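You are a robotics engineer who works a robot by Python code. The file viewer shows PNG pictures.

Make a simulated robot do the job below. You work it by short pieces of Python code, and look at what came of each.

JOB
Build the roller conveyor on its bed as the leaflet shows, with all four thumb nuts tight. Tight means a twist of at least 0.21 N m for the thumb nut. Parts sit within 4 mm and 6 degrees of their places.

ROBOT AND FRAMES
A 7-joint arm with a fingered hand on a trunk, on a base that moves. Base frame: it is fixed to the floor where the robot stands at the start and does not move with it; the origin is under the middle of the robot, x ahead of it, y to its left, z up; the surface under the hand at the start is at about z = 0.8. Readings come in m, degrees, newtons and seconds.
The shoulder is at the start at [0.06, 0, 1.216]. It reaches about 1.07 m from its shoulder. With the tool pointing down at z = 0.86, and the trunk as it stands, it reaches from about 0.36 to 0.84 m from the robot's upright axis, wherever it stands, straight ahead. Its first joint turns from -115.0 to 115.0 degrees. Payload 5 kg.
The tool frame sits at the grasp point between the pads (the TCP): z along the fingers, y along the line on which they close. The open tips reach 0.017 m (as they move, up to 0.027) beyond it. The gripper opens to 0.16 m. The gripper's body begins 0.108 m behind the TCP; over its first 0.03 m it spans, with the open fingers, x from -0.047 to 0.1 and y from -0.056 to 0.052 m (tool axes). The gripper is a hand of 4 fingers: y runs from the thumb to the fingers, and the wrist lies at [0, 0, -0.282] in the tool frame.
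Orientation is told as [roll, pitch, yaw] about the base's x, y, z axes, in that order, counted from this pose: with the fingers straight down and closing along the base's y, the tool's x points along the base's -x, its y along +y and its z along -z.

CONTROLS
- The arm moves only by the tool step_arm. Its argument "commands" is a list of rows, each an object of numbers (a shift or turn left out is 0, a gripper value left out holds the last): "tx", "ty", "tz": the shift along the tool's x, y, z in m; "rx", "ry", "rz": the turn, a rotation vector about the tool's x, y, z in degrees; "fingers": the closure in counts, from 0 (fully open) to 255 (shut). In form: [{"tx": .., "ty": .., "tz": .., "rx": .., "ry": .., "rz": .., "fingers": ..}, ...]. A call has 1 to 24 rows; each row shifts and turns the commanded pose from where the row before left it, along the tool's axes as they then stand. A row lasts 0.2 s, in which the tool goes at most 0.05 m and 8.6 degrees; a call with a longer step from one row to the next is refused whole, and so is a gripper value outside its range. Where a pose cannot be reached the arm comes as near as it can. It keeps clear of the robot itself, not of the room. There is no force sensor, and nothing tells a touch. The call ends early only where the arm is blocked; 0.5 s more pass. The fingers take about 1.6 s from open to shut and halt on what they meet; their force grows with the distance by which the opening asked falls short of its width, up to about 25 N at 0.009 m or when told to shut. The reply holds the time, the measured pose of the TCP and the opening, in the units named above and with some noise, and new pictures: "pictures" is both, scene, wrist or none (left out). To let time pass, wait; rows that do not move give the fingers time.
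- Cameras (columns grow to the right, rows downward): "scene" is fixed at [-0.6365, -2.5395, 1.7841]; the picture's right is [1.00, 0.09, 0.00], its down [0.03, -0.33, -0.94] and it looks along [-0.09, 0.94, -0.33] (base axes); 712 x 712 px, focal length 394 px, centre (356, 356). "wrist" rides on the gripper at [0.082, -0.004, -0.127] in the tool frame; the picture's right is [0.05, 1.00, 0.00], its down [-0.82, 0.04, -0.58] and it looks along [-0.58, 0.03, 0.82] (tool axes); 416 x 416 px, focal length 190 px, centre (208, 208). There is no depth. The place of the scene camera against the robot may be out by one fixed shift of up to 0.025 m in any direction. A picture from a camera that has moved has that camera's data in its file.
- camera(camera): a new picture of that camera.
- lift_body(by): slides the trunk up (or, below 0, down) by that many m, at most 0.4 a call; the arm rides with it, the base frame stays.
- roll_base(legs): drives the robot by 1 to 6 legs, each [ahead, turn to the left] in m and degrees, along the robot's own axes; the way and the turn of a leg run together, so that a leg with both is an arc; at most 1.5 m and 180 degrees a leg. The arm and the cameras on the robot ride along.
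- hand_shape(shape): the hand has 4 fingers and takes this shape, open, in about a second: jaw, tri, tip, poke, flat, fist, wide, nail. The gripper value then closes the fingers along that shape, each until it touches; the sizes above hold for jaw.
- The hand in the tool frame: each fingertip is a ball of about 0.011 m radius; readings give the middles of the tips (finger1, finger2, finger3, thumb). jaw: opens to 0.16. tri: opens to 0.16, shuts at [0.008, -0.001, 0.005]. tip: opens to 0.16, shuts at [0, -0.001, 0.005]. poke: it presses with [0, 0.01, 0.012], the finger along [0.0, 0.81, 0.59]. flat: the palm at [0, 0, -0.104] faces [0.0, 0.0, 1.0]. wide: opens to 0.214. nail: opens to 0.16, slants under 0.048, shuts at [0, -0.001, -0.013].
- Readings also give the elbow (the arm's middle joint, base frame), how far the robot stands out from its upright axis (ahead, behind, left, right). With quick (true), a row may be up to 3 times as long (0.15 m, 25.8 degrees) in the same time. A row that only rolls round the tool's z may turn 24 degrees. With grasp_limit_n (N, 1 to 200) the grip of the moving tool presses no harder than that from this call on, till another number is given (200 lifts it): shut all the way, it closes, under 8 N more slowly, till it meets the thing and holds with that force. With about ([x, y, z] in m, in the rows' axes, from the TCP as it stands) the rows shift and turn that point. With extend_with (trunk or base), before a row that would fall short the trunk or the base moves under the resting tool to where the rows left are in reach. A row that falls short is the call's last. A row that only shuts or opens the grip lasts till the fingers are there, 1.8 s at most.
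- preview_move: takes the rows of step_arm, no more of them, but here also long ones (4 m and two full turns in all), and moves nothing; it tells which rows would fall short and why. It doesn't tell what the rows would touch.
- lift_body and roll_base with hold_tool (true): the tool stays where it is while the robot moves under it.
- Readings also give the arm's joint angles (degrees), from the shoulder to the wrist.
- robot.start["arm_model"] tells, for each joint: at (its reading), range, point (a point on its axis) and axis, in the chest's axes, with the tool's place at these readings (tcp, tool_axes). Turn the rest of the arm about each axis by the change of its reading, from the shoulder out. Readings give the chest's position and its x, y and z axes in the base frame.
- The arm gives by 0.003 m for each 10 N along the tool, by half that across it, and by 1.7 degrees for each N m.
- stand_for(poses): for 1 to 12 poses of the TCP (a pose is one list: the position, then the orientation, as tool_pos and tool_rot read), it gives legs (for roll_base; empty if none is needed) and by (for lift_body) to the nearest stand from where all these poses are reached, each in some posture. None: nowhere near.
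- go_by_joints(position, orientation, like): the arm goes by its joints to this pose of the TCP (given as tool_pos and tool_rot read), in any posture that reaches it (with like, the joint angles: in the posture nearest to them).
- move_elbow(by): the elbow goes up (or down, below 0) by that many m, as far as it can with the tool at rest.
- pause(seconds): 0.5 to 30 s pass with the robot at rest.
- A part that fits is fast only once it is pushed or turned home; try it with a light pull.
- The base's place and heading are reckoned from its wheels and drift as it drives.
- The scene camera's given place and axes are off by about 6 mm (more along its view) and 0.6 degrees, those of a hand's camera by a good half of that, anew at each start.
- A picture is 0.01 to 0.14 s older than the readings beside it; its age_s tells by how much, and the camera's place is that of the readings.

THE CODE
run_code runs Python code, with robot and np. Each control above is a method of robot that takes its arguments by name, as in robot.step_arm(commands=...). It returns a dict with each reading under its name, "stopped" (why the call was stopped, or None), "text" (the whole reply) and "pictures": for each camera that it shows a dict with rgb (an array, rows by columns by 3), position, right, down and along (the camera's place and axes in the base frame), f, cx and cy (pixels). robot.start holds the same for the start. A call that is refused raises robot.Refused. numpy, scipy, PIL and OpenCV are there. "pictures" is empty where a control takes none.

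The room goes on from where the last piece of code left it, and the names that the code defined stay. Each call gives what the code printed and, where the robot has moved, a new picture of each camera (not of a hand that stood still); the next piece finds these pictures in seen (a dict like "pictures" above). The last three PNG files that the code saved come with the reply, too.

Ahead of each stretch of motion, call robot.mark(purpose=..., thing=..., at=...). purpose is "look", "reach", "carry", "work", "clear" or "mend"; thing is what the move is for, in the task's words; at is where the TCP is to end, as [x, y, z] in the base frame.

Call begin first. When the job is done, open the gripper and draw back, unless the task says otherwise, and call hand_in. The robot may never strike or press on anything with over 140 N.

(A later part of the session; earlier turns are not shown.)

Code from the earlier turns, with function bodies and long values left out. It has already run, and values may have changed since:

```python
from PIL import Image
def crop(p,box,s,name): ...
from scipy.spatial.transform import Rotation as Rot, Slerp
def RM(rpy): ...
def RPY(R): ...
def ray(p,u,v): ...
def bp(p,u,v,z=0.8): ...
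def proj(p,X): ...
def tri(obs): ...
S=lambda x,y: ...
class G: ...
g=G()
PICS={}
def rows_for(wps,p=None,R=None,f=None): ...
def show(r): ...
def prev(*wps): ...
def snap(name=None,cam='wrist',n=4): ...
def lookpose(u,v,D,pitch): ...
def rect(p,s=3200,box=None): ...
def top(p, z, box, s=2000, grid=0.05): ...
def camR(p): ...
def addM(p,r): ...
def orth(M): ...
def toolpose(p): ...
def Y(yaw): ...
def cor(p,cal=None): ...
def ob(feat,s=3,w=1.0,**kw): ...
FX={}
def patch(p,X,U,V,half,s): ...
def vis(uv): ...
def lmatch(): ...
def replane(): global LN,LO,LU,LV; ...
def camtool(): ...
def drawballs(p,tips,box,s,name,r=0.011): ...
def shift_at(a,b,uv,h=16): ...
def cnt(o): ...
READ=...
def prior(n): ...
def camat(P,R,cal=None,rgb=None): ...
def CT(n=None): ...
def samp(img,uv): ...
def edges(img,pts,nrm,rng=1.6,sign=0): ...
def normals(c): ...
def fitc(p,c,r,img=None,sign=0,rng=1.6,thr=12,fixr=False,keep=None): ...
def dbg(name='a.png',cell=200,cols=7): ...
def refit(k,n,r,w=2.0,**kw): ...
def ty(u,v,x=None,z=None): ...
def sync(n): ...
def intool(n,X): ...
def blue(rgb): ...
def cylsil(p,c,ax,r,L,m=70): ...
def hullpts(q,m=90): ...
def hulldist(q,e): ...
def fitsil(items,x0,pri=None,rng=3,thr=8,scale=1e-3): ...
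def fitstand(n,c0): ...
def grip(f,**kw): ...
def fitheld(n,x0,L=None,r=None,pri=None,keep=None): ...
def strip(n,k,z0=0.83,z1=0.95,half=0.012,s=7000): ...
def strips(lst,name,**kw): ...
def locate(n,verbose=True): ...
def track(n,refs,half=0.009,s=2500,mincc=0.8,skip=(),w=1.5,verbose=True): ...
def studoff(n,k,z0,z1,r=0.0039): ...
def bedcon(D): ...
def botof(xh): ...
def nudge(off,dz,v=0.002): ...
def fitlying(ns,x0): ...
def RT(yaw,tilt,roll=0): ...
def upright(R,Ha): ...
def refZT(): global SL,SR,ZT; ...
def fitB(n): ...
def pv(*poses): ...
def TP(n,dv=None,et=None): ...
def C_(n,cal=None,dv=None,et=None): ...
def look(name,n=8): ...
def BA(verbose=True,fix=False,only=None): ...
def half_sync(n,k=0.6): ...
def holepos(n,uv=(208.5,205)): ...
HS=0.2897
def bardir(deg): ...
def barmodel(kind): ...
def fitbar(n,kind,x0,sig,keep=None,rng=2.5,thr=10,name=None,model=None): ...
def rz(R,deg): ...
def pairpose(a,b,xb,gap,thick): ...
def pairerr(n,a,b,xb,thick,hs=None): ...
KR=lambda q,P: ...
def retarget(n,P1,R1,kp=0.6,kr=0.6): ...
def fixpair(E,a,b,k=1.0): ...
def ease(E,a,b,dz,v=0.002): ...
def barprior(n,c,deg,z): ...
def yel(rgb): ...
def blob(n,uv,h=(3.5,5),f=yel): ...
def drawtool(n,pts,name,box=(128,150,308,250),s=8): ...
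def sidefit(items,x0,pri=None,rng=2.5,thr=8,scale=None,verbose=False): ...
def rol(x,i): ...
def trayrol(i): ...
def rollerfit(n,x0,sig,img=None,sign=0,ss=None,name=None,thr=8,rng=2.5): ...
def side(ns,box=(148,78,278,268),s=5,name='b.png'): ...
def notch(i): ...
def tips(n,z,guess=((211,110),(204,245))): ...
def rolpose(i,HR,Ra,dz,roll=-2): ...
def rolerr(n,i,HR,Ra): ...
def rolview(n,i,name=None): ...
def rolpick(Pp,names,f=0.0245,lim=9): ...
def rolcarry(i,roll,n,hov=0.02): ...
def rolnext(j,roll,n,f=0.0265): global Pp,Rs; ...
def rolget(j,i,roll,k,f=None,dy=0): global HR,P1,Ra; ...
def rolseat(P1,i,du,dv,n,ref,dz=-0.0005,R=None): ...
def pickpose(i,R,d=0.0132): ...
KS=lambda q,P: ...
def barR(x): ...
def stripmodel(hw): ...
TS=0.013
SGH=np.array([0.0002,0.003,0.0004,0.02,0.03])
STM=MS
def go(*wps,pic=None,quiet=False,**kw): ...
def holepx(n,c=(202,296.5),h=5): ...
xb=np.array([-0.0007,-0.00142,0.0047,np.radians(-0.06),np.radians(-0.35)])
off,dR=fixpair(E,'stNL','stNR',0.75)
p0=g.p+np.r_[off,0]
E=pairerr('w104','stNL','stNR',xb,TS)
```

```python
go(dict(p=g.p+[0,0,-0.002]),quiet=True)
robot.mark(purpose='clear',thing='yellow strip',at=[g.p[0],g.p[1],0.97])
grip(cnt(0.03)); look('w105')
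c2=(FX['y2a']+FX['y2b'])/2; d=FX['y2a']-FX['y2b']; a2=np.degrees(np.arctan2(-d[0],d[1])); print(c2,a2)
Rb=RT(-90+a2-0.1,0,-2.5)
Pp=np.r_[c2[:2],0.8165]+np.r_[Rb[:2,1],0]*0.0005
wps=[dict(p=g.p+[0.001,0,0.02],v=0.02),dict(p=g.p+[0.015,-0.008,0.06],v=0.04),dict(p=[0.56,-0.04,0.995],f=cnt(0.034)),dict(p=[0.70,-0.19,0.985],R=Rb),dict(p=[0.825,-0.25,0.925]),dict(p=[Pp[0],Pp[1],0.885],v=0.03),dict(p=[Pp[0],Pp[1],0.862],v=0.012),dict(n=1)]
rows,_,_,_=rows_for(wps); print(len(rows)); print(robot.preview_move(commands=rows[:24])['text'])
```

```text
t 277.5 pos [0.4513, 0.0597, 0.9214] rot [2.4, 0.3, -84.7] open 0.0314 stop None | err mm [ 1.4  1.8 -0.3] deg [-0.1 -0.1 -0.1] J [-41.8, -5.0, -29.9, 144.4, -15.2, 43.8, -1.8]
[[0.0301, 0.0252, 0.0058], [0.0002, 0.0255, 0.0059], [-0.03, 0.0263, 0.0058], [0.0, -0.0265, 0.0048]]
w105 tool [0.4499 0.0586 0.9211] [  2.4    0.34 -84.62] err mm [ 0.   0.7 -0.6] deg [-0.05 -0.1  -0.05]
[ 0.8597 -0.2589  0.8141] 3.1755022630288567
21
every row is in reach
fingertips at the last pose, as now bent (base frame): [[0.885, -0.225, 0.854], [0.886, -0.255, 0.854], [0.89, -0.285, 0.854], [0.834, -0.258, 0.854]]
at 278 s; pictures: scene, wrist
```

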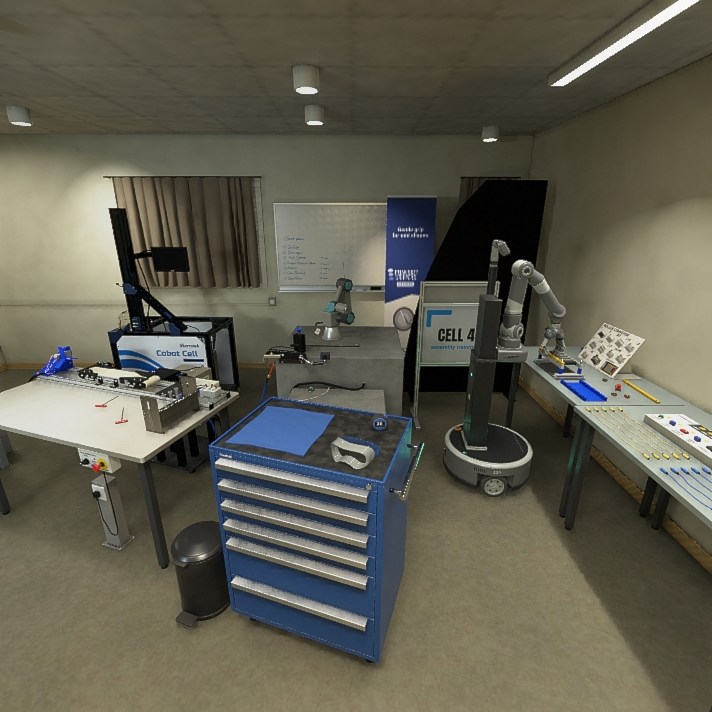

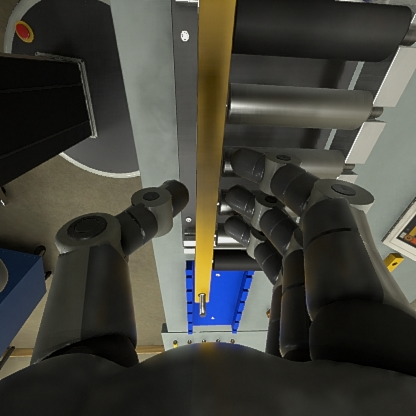

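```python
robot.mark(purpose='reach',thing='yellow strip',at=Pp.tolist())
go(*wps)
look('w106'); crop(PICS['w106'],(0,0,416,416),3,'a.png')
x0=np.array(barprior('w106',c2,a2,0.8145)); print(x0)
x=fitbar('w106','strip',x0,np.array([0.004,0.003,0.0006,0.02,0.004]),keep=KS,name='b.png',model=STM,rng=3.5)
P,R=TP('w106'); cc=P+R@x[:3]; d=R@barR(x)[:,0]; print(cc,np.degrees(np.arctan2(-d[0],d[1])))
```

```text
t 282.0 pos [0.8616, -0.2569, 0.8594] rot [2.2, 0.1, -86.5] open 0.0338 stop None | err mm [ 1.4  2.  -2.6] deg [0.1 0.3 0.4] J [7.8, 65.4, -32.3, 47.4, 7.3, 85.1, -60.6]
w106 tool [ 0.8604 -0.2582  0.8596] [  2.24   0.13 -86.51] err mm [ 0.2  0.6 -2.4] deg [0.11 0.27 0.42]
[-0.0007 -0.0025  0.045   0.0054 -0.0025]
fit [-1.36 -3.47 44.89] [ 0.35 -0.15] n [185, 0, 20, 5] med [0.14, None, 0.3, 0.11]
[ 0.8588 -0.2596  0.8146] 3.138338969811837
at 282 s; pictures: scene, wrist, a.png, b.png
```

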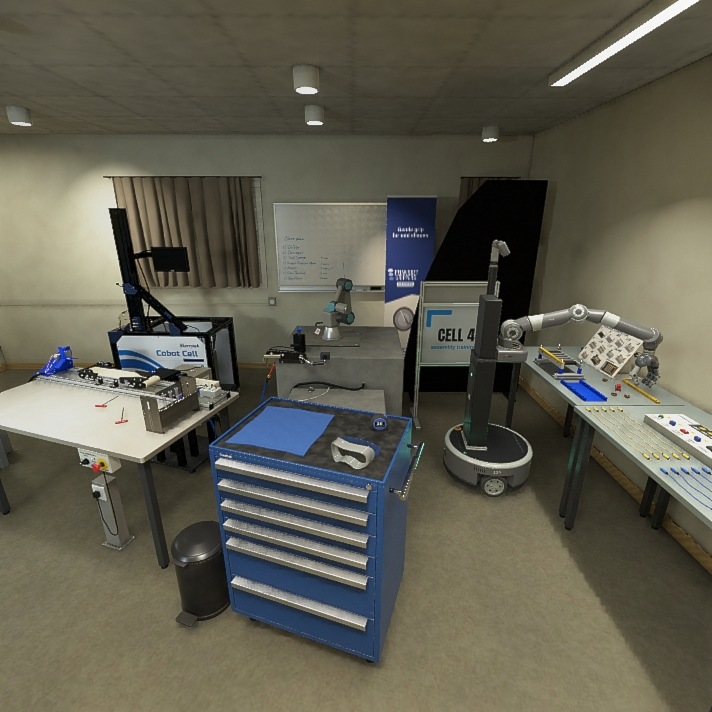

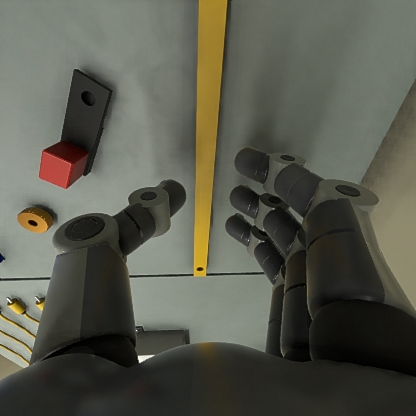

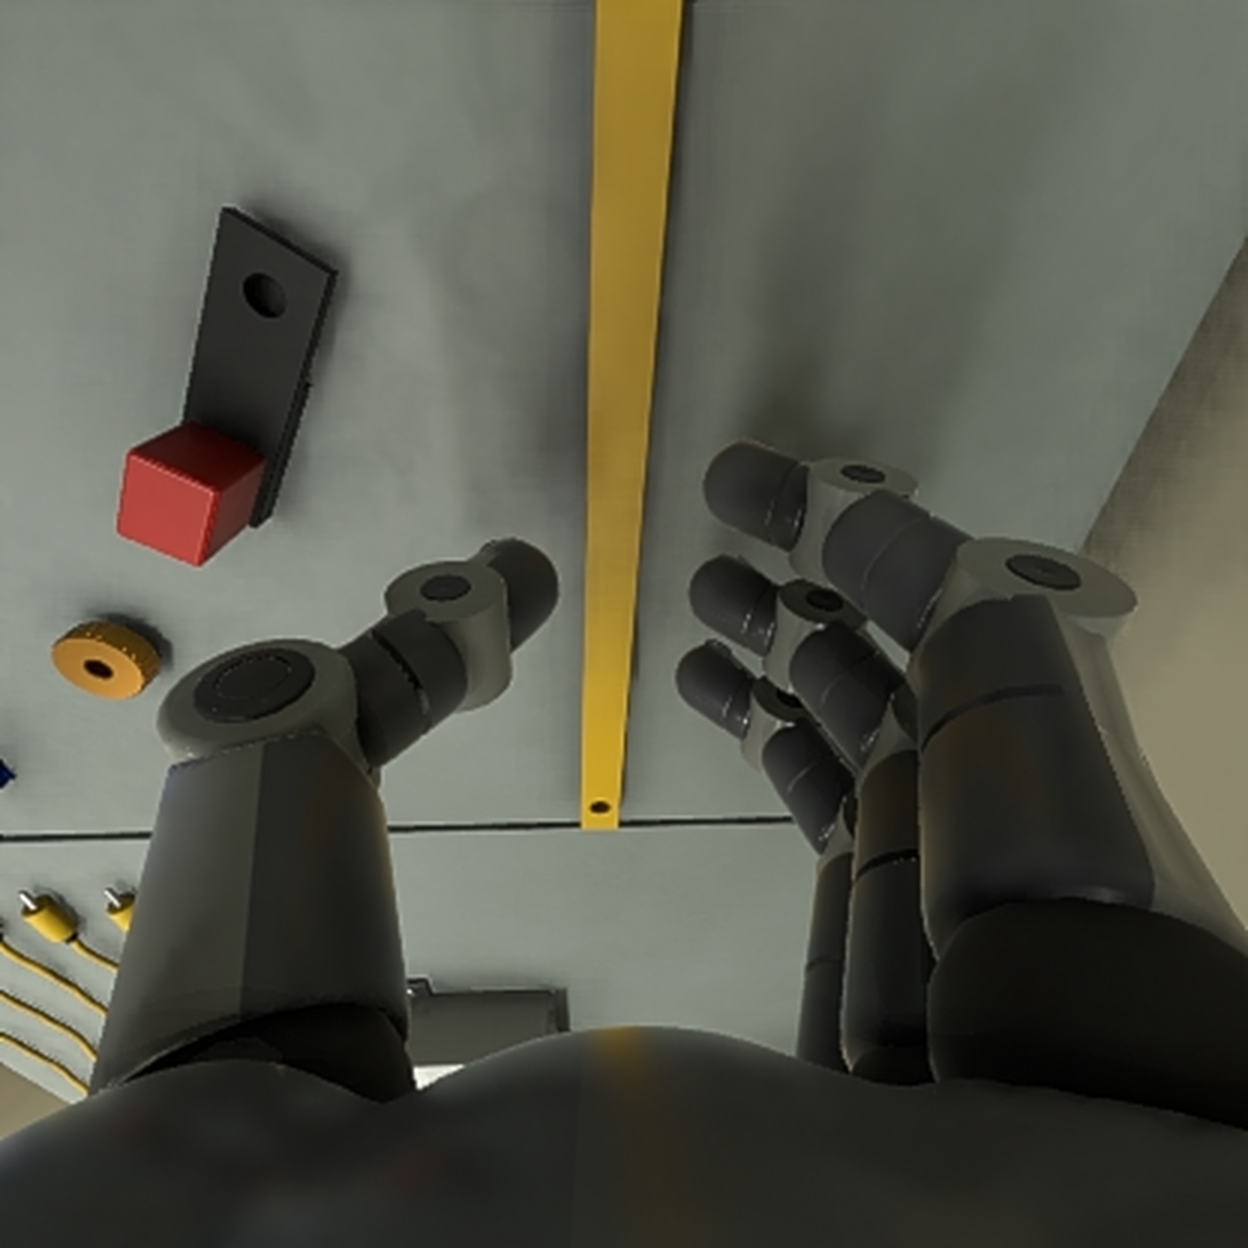

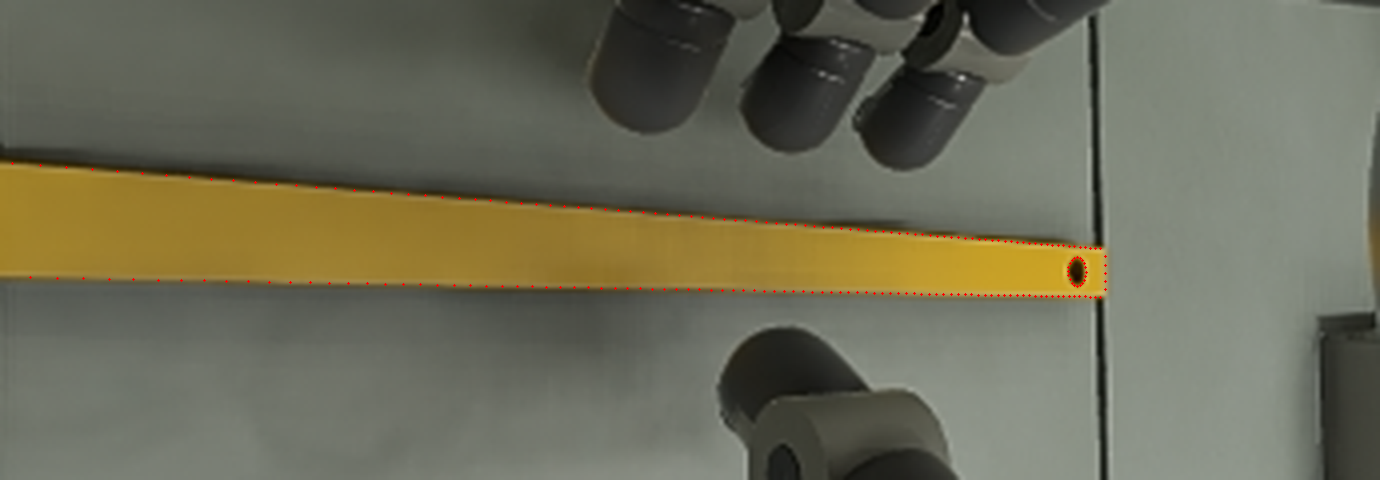

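```python
c2=cc.copy(); a2=3.14
Pp=np.array([g.p[0]-0.0008,g.p[1]-0.0008,0.820]); Rb=rz(-0.3)@g.R if False else Rot.from_euler('z',-0.3,degrees=True).as_matrix()@g.R
go(dict(p=Pp+[0,0,0.016],v=0.009,R=Rb),dict(p=Pp+[0,0,0.005],v=0.0055),dict(p=Pp,v=0.0025),dict(n=1))
look('w107')
x=fitbar('w107','strip',np.array(barprior('w107',c2,a2,0.8145)),np.array([0.002,0.003,0.0003,0.02,0.002]),keep=KS,model=STM); print(np.array(barprior('w107',c2,a2,0.8145)))
assert abs(x[1]+0.0013)<0.002 and TP('w107')[0][2]<0.8205
grip(255,grasp_limit_n=10); look('w108')
robot.mark(purpose='carry',thing='yellow strip',at=[0.571,0.069,0.92])
go(dict(p=g.p+[0,0,0.009],v=0.003),dict(p=g.p+[0,0,0.02],v=0.006),grasp_limit_n=16)
look('w109')
for n in ('w107','w108','w109'): print(n,holepx(n))
xg=np.array(barprior('w108',c2,a2,0.8145)); print(xg)
xa=fitbar('w108','strip',xg,np.array([0.001,0.003,0.0003,0.02,0.002]),keep=KR,model=STM)
xb=fitbar('w109','strip',xa,SGH,keep=KR,model=STM,name='b.png')
```

```text
t 283.6 pos [0.862, -0.2566, 0.8194] rot [2.4, -0.1, -87.0] open 0.0346 stop None | err mm [ 2.6  3.1 -0.6] deg [-0.1  0.1  0.2] J [8.0, 68.0, -31.2, 48.2, 9.1, 80.8, -58.8]
w107 tool [ 0.8601 -0.2574  0.8194] [  2.35  -0.02 -86.96] err mm [ 0.6  2.3 -0.6] deg [-0.03  0.15  0.26]
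fit [-0.39 -1.42  5.08] [-0.12 -0.01] n [178, 0, 20, 5] med [0.16, None, 0.25, 0.16]
[-0.0021 -0.0016  0.0048 -0.0018  0.0005]
t 285.1 pos [0.862, -0.2568, 0.8192] rot [2.3, -0.1, -87.0] open 0.017 stop None | err mm [ 2.6  2.9 -0.8] deg [-0.1  0.2  0.2] J [8.0, 68.0, -31.3, 48.0, 9.0, 81.0, -58.8]
[[0.0302, 0.0144, 0.0067], [0.0002, 0.0149, 0.0059], [-0.0298, 0.0144, 0.0066], [0.0003, -0.0237, 0.0036]]
w108 tool [ 0.8601 -0.2576  0.8192] [  2.28  -0.03 -86.98] err mm [ 0.6  2.  -0.8] deg [-0.04  0.22  0.25]
t 286.5 pos [0.8611, -0.2585, 0.836] rot [2.4, 0.0, -87.0] open 0.0151 stop None | err mm [ 1.7  1.2 -4. ] deg [-0.   0.1  0.2] J [8.0, 66.6, -31.3, 48.3, 8.2, 82.2, -59.3]
w109 tool [ 0.8599 -0.2587  0.8365] [  2.44   0.05 -86.96] err mm [ 0.4  1.  -3.5] deg [0.05 0.06 0.27]
w107 [201.32 295.46]
w108 [203.85 296.62]
w109 [202.11 295.91]
[-0.0019 -0.0016  0.0046 -0.002   0.0006]
fit [-0.69 -3.96  4.92] [1.32 0.  ] n [133, 0, 20, 5] med [0.14, None, 0.26, 0.1]
fit [-0.68 -3.04  4.81] [1.05 0.19] n [130, 0, 20, 5] med [0.11, None, 0.3, 0.24]
at 287 s; pictures: scene, wrist, b.png
```

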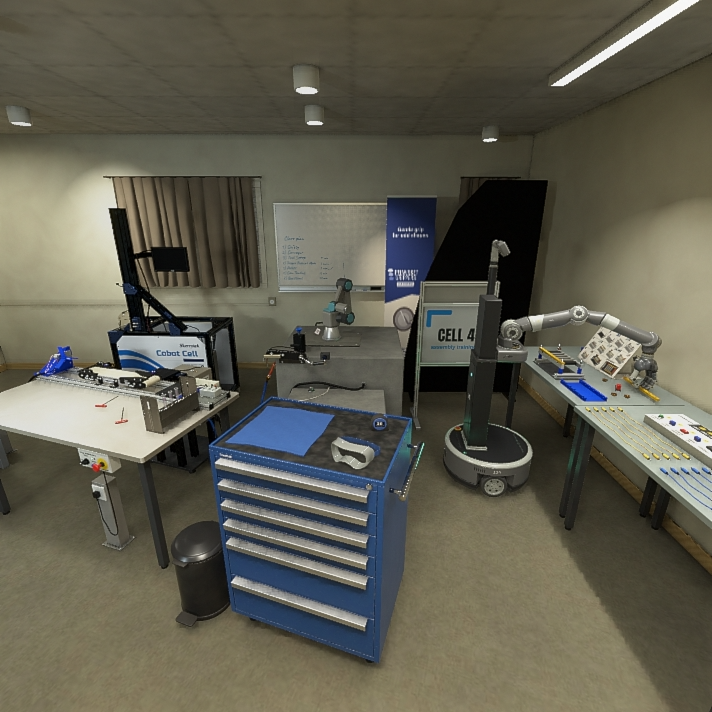

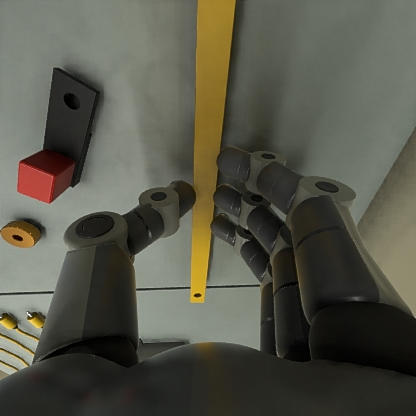

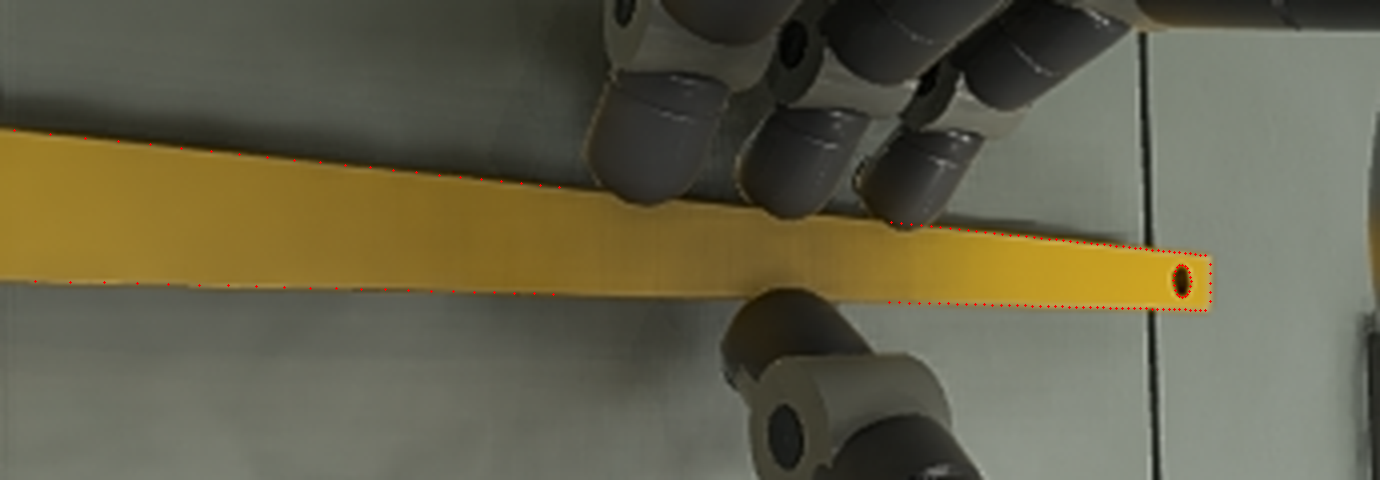

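```python
Ph,Rh=pairpose('stFL','stFR',xb,0.020,TS); Ph=Ph+[-0.0005,-0.0005,0.0025]; print(Ph,RPY(Rh))
go(dict(p=g.p+[-0.004,0,0.035],v=0.025),dict(p=[0.80,-0.26,0.925],v=0.04),dict(p=[0.72,-0.245,0.97],v=0.042),dict(p=[0.645,-0.15,0.992],v=0.042,R=Rh),dict(p=[Ph[0]+0.008,Ph[1]-0.05,0.992],v=0.042),dict(p=Ph+[0.001,-0.008,0.007],v=0.022),dict(p=Ph,v=0.006),dict(n=1))
look('w110'); track('w110',['w38','w39','w40','w41','w48','w49','w99'])
print(holepx('w109',(197.5,295.5)),holepx('w110',(197.5,295.5)))
xb2=fitbar('w110','strip',xb,SGH,keep=KR,model=STM,name='b.png')
print(pairerr('w110','stFL','stFR',xb2,TS)); crop(PICS['w110'],(0,0,416,416),3,'a.png')
```

```text
[0.5729 0.0697 0.9784] [  2.5     -0.19   -83.2082]
t 290.7 pos [0.5721, 0.0706, 0.9764] rot [2.3, 0.0, -83.0] open 0.0151 stop None | err mm [-0.8  0.9 -2. ] deg [0.2 0.2 0.2] J [-41.2, 7.1, -33.3, 121.8, -10.7, 58.6, -17.6]
w110 tool [0.571  0.0695 0.9765] [  2.26  -0.02 -82.98] err mm [-1.9 -0.1 -1.9] deg [0.14 0.25 0.23]
locate w110 dv [-0.05 -0.33  0.4  -0.06 -0.08 -0.03] {'nutB': [-0.1, 0.4], 'nutC': [-0.0, 0.4], 'pl1': [-0.0, -0.3], 'pl2': [0.2, -0.0]}
[197.58 295.36] [197.42 295.93]
fit [-0.68 -3.11  4.15] [1.18 0.22] n [130, 0, 20, 5] med [0.15, None, 0.32, 0.04]
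[[  2.7698   1.0506 -21.7354]
 [  2.4624   0.8858 -21.5824]]
at 291 s; pictures: scene, wrist, b.png, a.png
```

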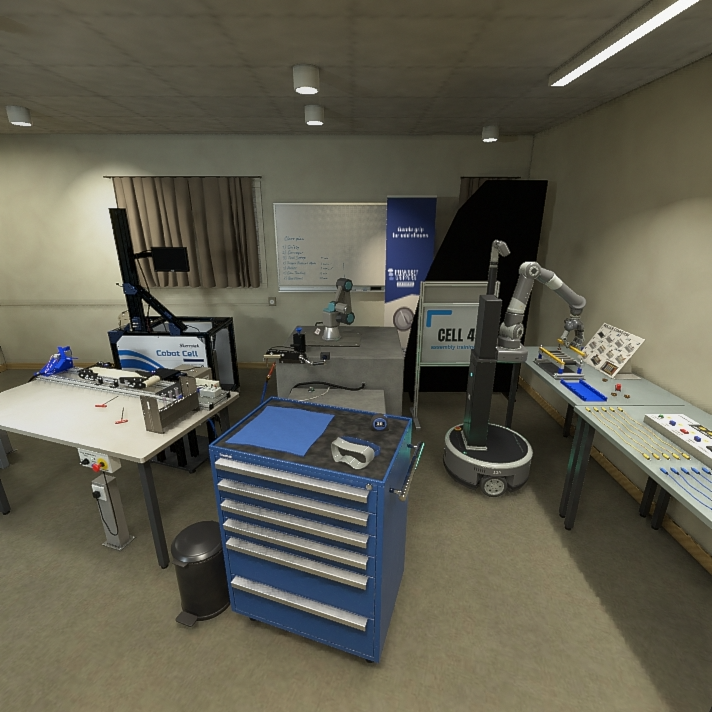

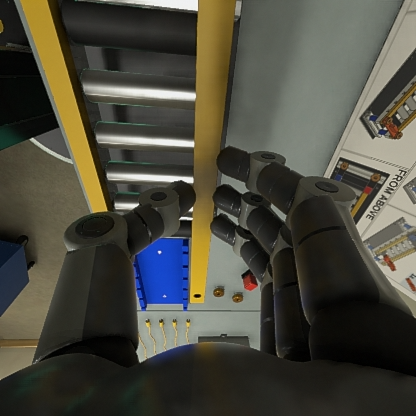

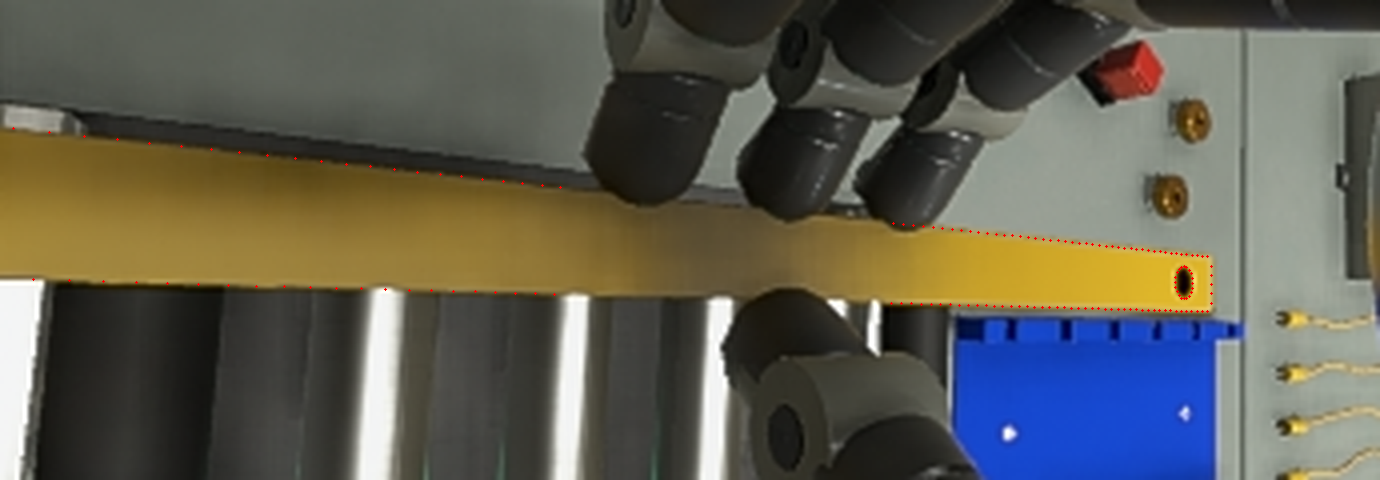

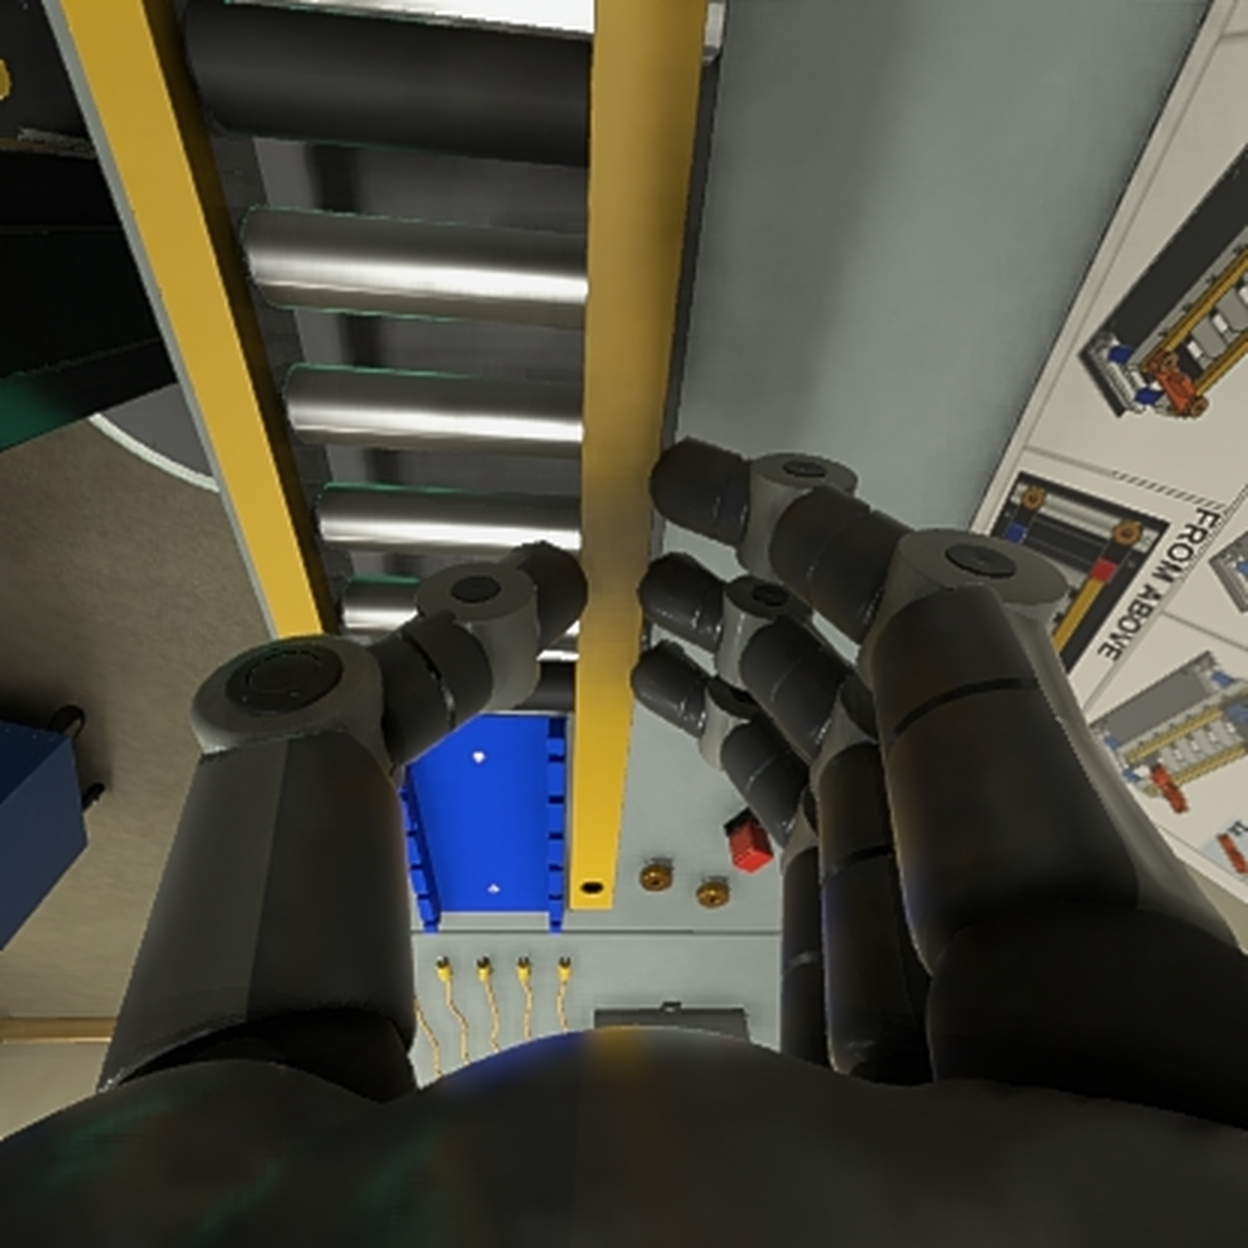

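```python
print([k for k in FX])
def edgechk(n,A,B,t0,t1):
    c=C_(n); t=np.linspace(t0,t1,12); X=A+(B-A)*t[:,None]; q=proj(c,X); d=proj(c,X+(B-A)*1e-3)-q; nr=np.stack([d[:,1],-d[:,0]],1); nr/=np.linalg.norm(nr,axis=1)[:,None]
    off,m=edges(c['rgb'],q,nr,2.0); return np.c_[q,off,m].round(2)
for n in ('w39','w110'): print(n,edgechk(n,FX['bedFL'],FX['bedFR'],0.12,0.6)[:,2])
xb=xb2.copy(); xb[2]=0.0047
from scipy.optimize import brentq
def pitchfix(xb,v): 
    x=xb.copy(); x[4]=brentq(lambda p:proj(CT(),x[:3]+barR(np.r_[x[:4],p])@[-HS/2,0,0])[1]-v,-0.05,0.05); return x
xb=pitchfix(xb,holepx('w110',(197.5,295.5))[1]+0.1); print(xb[:3],np.degrees(xb[3:]))
E=pairerr('w110','stFL','stFR',xb,TS); print(E)
off,dR=fixpair(E,'stFL','stFR',0.75)
go(dict(p=g.p+np.r_[off,-0.011],R=dR@g.R,v=0.006),dict(p=g.p+np.r_[off,-0.017],v=0.003),dict(n=1))
look('w111'); track('w111',['w110','w39','w40','w38'])
print(holepx('w111',(197.5,295.5)),edgechk('w111',FX['bedFL'],FX['bedFR'],0.12,0.6)[:,2])
E=pairerr('w111','stFL','stFR',xb,TS); print(E)
```

```text
['scNR', 'scFR', 'scNL', 'scFL', 'r1h', 'r2h', 'y1h', 'oh', 'y2a', 'y2b', 'nutA', 'nutB', 'nutC', 'spA', 'spB', 'spC', 'stNR', 'stFR', 'stNL', 'stFL', 'bedNR', 'bedFR', 'bedNL', 'trs', 'L_90_40', 'L_135_40', 'L_269_211', 'L_135_211', 'L_135_254', 'L_180_125', 'L_180_168', 'L_180_211', 'L_180_254', 'L_224_125', 'L_224_168', 'L_224_211', 'L_224_254', 'L_269_125', 'L_269_168', 'L_269_254', 'spB0', 'trs2', 'trayFLo', 'trayFRo', 'bedFL', 'oh2', 'nutD', 'spD', 'sh', 'pl0', 'pl1', 'pl2']
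w39 [-1.8   1.26  1.44  1.42  1.34  1.15  1.45  1.24  1.36  1.01 -1.24 -1.97]
w110 [-1.02  0.5   0.91  1.11  0.93  0.68  1.04  0.6   0.84  1.02 -1.94 -0.75]
[-0.0007 -0.0031  0.0047] [1.1771 0.0152]
[[  2.7433   1.0942 -20.6736]
 [  2.4329   0.9294 -21.5394]]
t 292.0 pos [0.5744, 0.0709, 0.9603] rot [2.3, 0.1, -83.0] open 0.0151 stop None | err mm [-0.4  0.5 -1.1] deg [0.3 0.2 0.3] J [-43.3, 9.4, -36.3, 122.5, -7.3, 55.8, -19.3]
w111 tool [0.5735 0.0699 0.9609] [  2.34   0.02 -83.03] err mm [-1.3 -0.5 -0.6] deg [0.19 0.18 0.22]
locate w111 dv [ 0.07 -0.29  0.23 -0.01 -0.1   0.02] {'nutB': [-0.3, 0.5], 'nutC': [0.0, 0.4], 'pl1': [0.0, -0.2], 'pl2': [0.3, -0.1]}
[197.41 295.93] [ 1.41  0.9   1.03  0.93  0.96  1.32  1.    1.34  0.82  1.03 -0.71 -0.39]
[[ 0.0723  0.6007 -5.1021]
 [-0.2768  0.4323 -5.4585]]
at 292 s; pictures: scene, wrist
```

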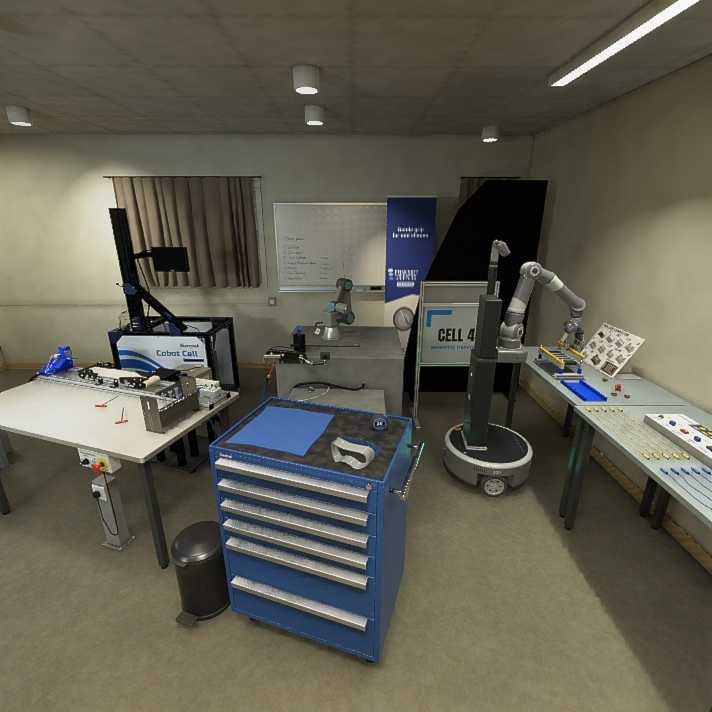

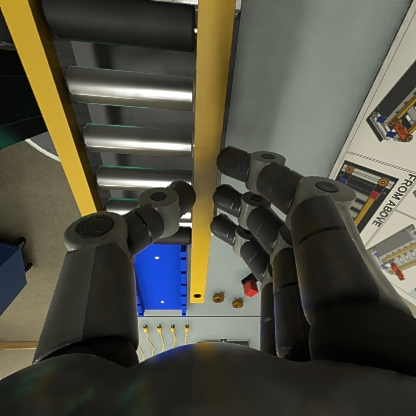

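```python
go(dict(p=g.p+[0,0.0004,-0.003],v=0.003),dict(p=g.p+[0,0.0004,-0.0115],v=0.0017),dict(n=1))
look('w112'); track('w112',['w111','w110','w39','w40','w38'])
print(holepx('w112',(197.5,295.5)))
E=pairerr('w112','stFL','stFR',xb,TS); print(E)
side(['w111','w112'],(160,0,260,330),3)
```

```text
t 293.7 pos [0.5739, 0.0711, 0.9505] rot [2.3, 0.0, -83.0] open 0.0151 stop None | err mm [-0.9  0.3  0.6] deg [0.2 0.2 0.3] J [-42.9, 10.7, -35.9, 123.0, -5.7, 54.0, -19.5]
w112 tool [0.5736 0.0702 0.9496] [  2.31   0.01 -83.01] err mm [-1.3 -0.6 -0.3] deg [0.17 0.21 0.25]
locate w112 dv [ 0.14 -0.28  0.2   0.01 -0.12  0.05] {'nutB': [-0.3, 0.6], 'nutC': [0.0, 0.5], 'pl1': [0.1, -0.1], 'pl2': [0.2, -0.3]}
[197.13 296.03]
[[ 0.0757  0.311   6.166 ]
 [-0.5482  0.1146  5.8034]]
at 294 s; pictures: scene, wrist, b.png
```

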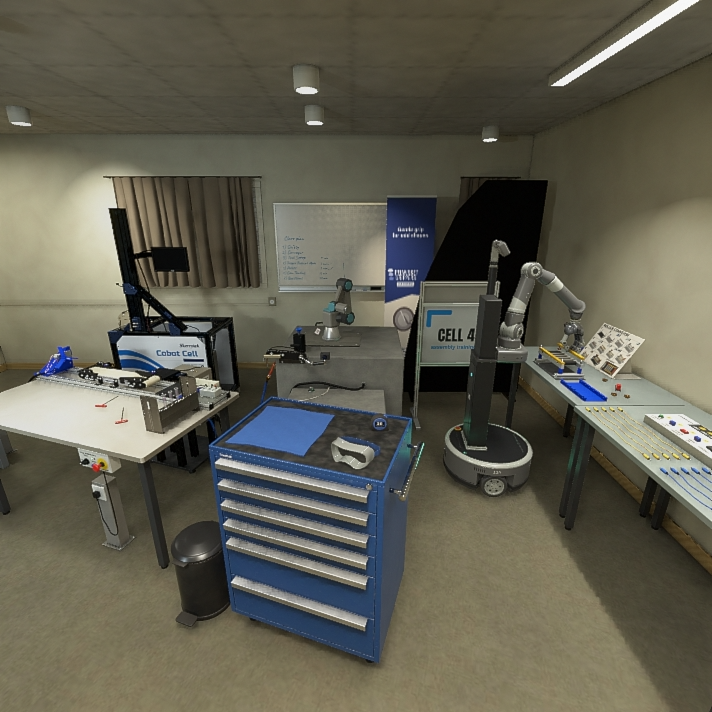

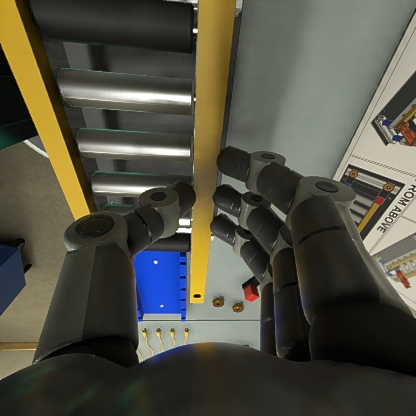

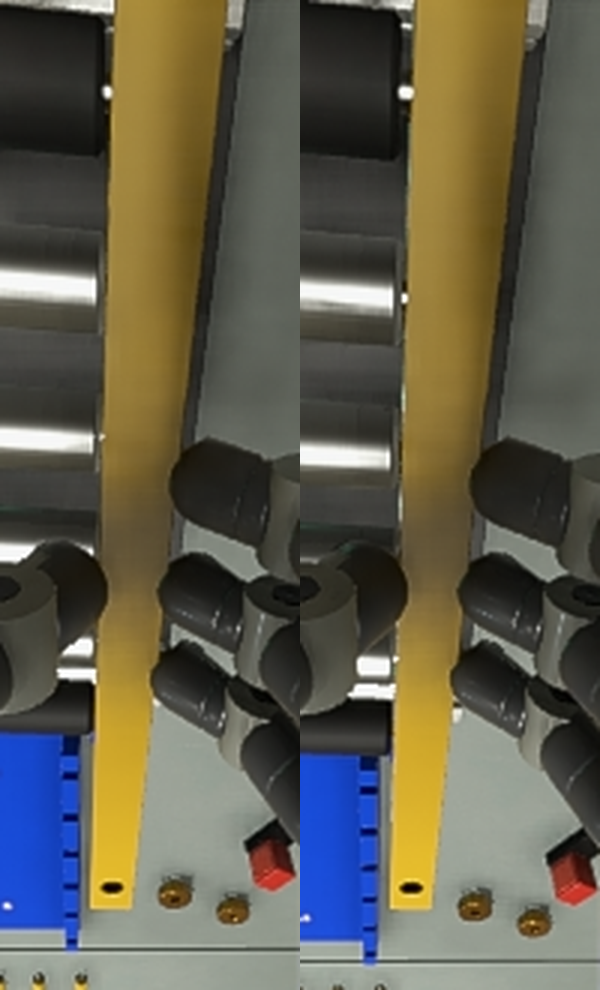

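```python
go(dict(p=g.p+[0,0,-0.010],v=0.0035),dict(p=g.p+[0,0,-0.031],v=0.0045),dict(n=1))
look('w113'); track('w113',['w112','w111','w41','w40'])
E=pairerr('w113','stFL','stFR',xb,TS); print(E)
assert E[:,2].min()>33
robot.mark(purpose='clear',thing='yellow strip',at=[g.p[0],g.p[1],0.97])
grip(cnt(0.032)); look('w114')
crop(PICS['w114'],(0,0,416,416),3,'a.png')
# red bracket in earlier views
tiles=[]
for n in PICS:
    if n[0]!='w' or n not in READ: continue
    c=C_(n); X=np.array([0.753,-0.23,0.82]); 
    if (X-c['position'])@c['along']<0.05: continue
    q=proj(c,X); dd=np.linalg.norm(X-c['position'])
    if q.min()>15 and q.max()<400 and q[1]<330 and dd<0.3: print(n,q.round(0),round(dd,3))
```

```text
t 295.6 pos [0.5738, 0.0718, 0.9193] rot [2.3, 0.0, -83.1] open 0.0152 stop None | err mm [-1.   1.   0.4] deg [0.2 0.2 0.2] J [-41.2, 14.0, -34.5, 124.7, -1.0, 48.9, -20.7]
w113 tool [0.5729 0.0708 0.9196] [  2.29  -0.01 -83.1 ] err mm [-1.9  0.   0.7] deg [0.16 0.23 0.15]
locate w113 dv [ 0.2  -0.19  0.28 -0.02 -0.13  0.06] {'nutB': [-0.2, 0.4], 'nutC': [0.1, 0.1], 'pl1': [0.2, -0.3]}
[[ 0.4672 -0.3844 36.2219]
 [ 0.2805 -0.5363 35.644 ]]
t 297.0 pos [0.5744, 0.0737, 0.9195] rot [2.3, 0.1, -83.0] open 0.0325 stop None | err mm [-0.4  2.9  0.6] deg [0.3 0.2 0.3] J [-41.3, 14.0, -34.4, 124.7, -0.9, 48.8, -20.7]
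[[0.0294, 0.0259, 0.0058], [0.0003, 0.0261, 0.0056], [-0.0301, 0.0251, 0.0065], [-0.0009, -0.0296, 0.004]]
w114 tool [0.5732 0.0722 0.9199] [  2.3    0.05 -83.07] err mm [-1.7  1.3  1. ] deg [0.21 0.23 0.18]
w4 [247.  44.] 0.208
w5 [268.  35.] 0.14
w20 [390.  84.] 0.139
w106 [ 79. 135.] 0.196
w107 [ 47. 154.] 0.164
w108 [ 47. 154.] 0.164
w109 [ 62. 144.] 0.177
at 297 s; pictures: scene, wrist, a.png
```

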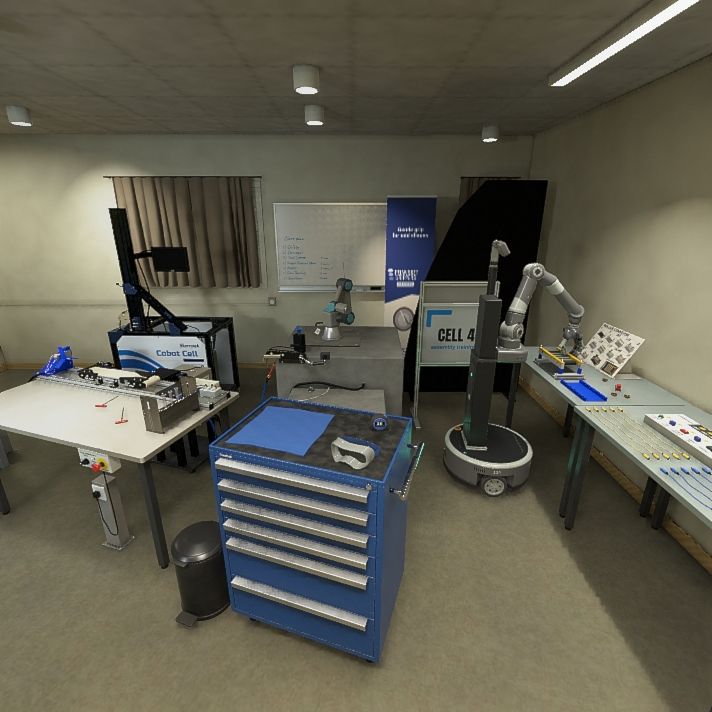

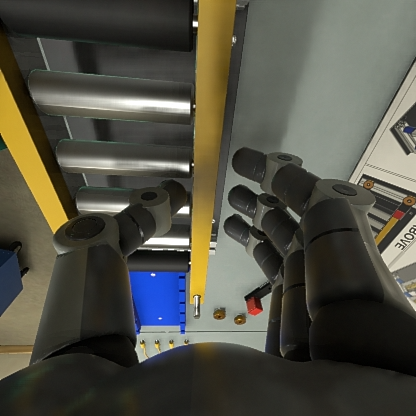

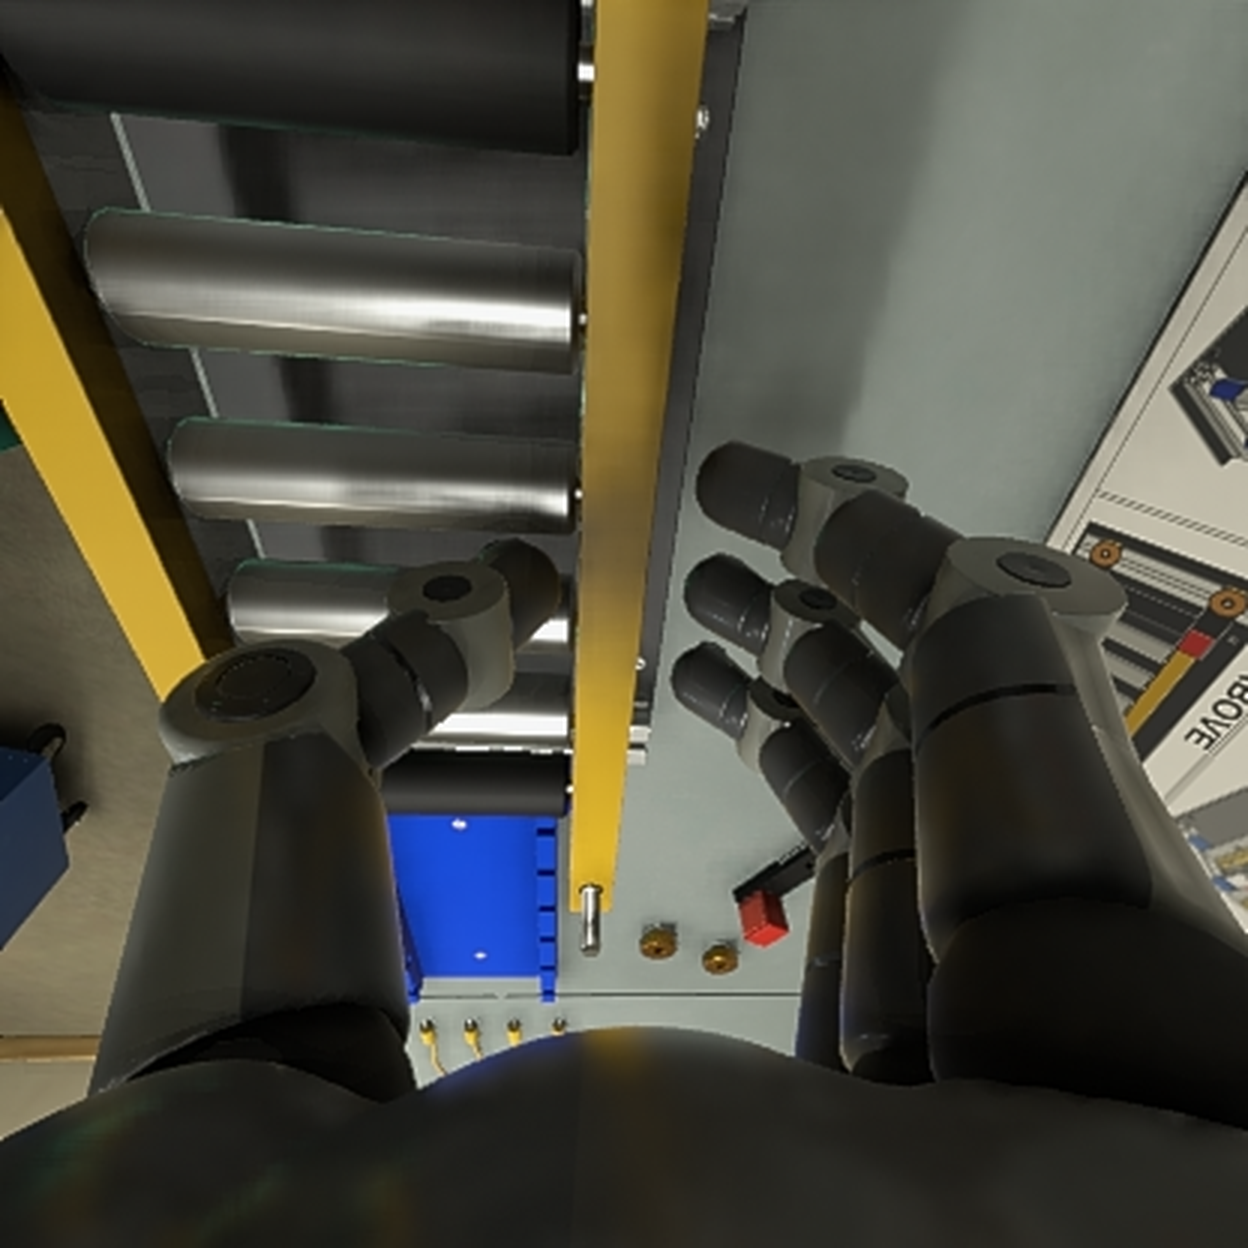

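```python
from PIL import ImageEnhance, ImageDraw
def zoom(n,box,s,gam=0.6,grid=10):
    im=Image.fromarray((255*(PICS[n]['rgb']/255.)**gam).astype(np.uint8)).crop(box); im=im.resize((int(im.width*s),int(im.height*s)),Image.LANCZOS)
    d=ImageDraw.Draw(im); d.text((20,14),n,fill=(255,255,0))
    for u in range(-(-box[0]//grid)*grid,box[2],grid): d.line([((u-box[0])*s,0),((u-box[0])*s,6)],fill=(255,0,0)); d.text(((u-box[0])*s+2,4),str(u),fill=(255,255,255))
    for v in range(-(-box[1]//grid)*grid,box[3],grid): d.line([(0,(v-box[1])*s),(6,(v-box[1])*s)],fill=(255,0,0)); d.text((8,(v-box[1])*s-4),str(v),fill=(255,255,255))
    return np.array(im)
Image.fromarray(np.hstack([zoom('w106',(30,60,120,210),8),zoom('w107',(0,60,100,210),8)])).save('a.png')
Image.fromarray(np.vstack([zoom('w4',(200,0,320,80),10),zoom('w5',(210,0,330,80),10)])).save('b.png')
Image.fromarray(np.hstack([zoom('w20',(336,30,416,140),8),zoom('w114',(230,270,285,325),16)])).save('c.png')
```

```text
at 297 s; pictures: a.png, b.png, c.png
```

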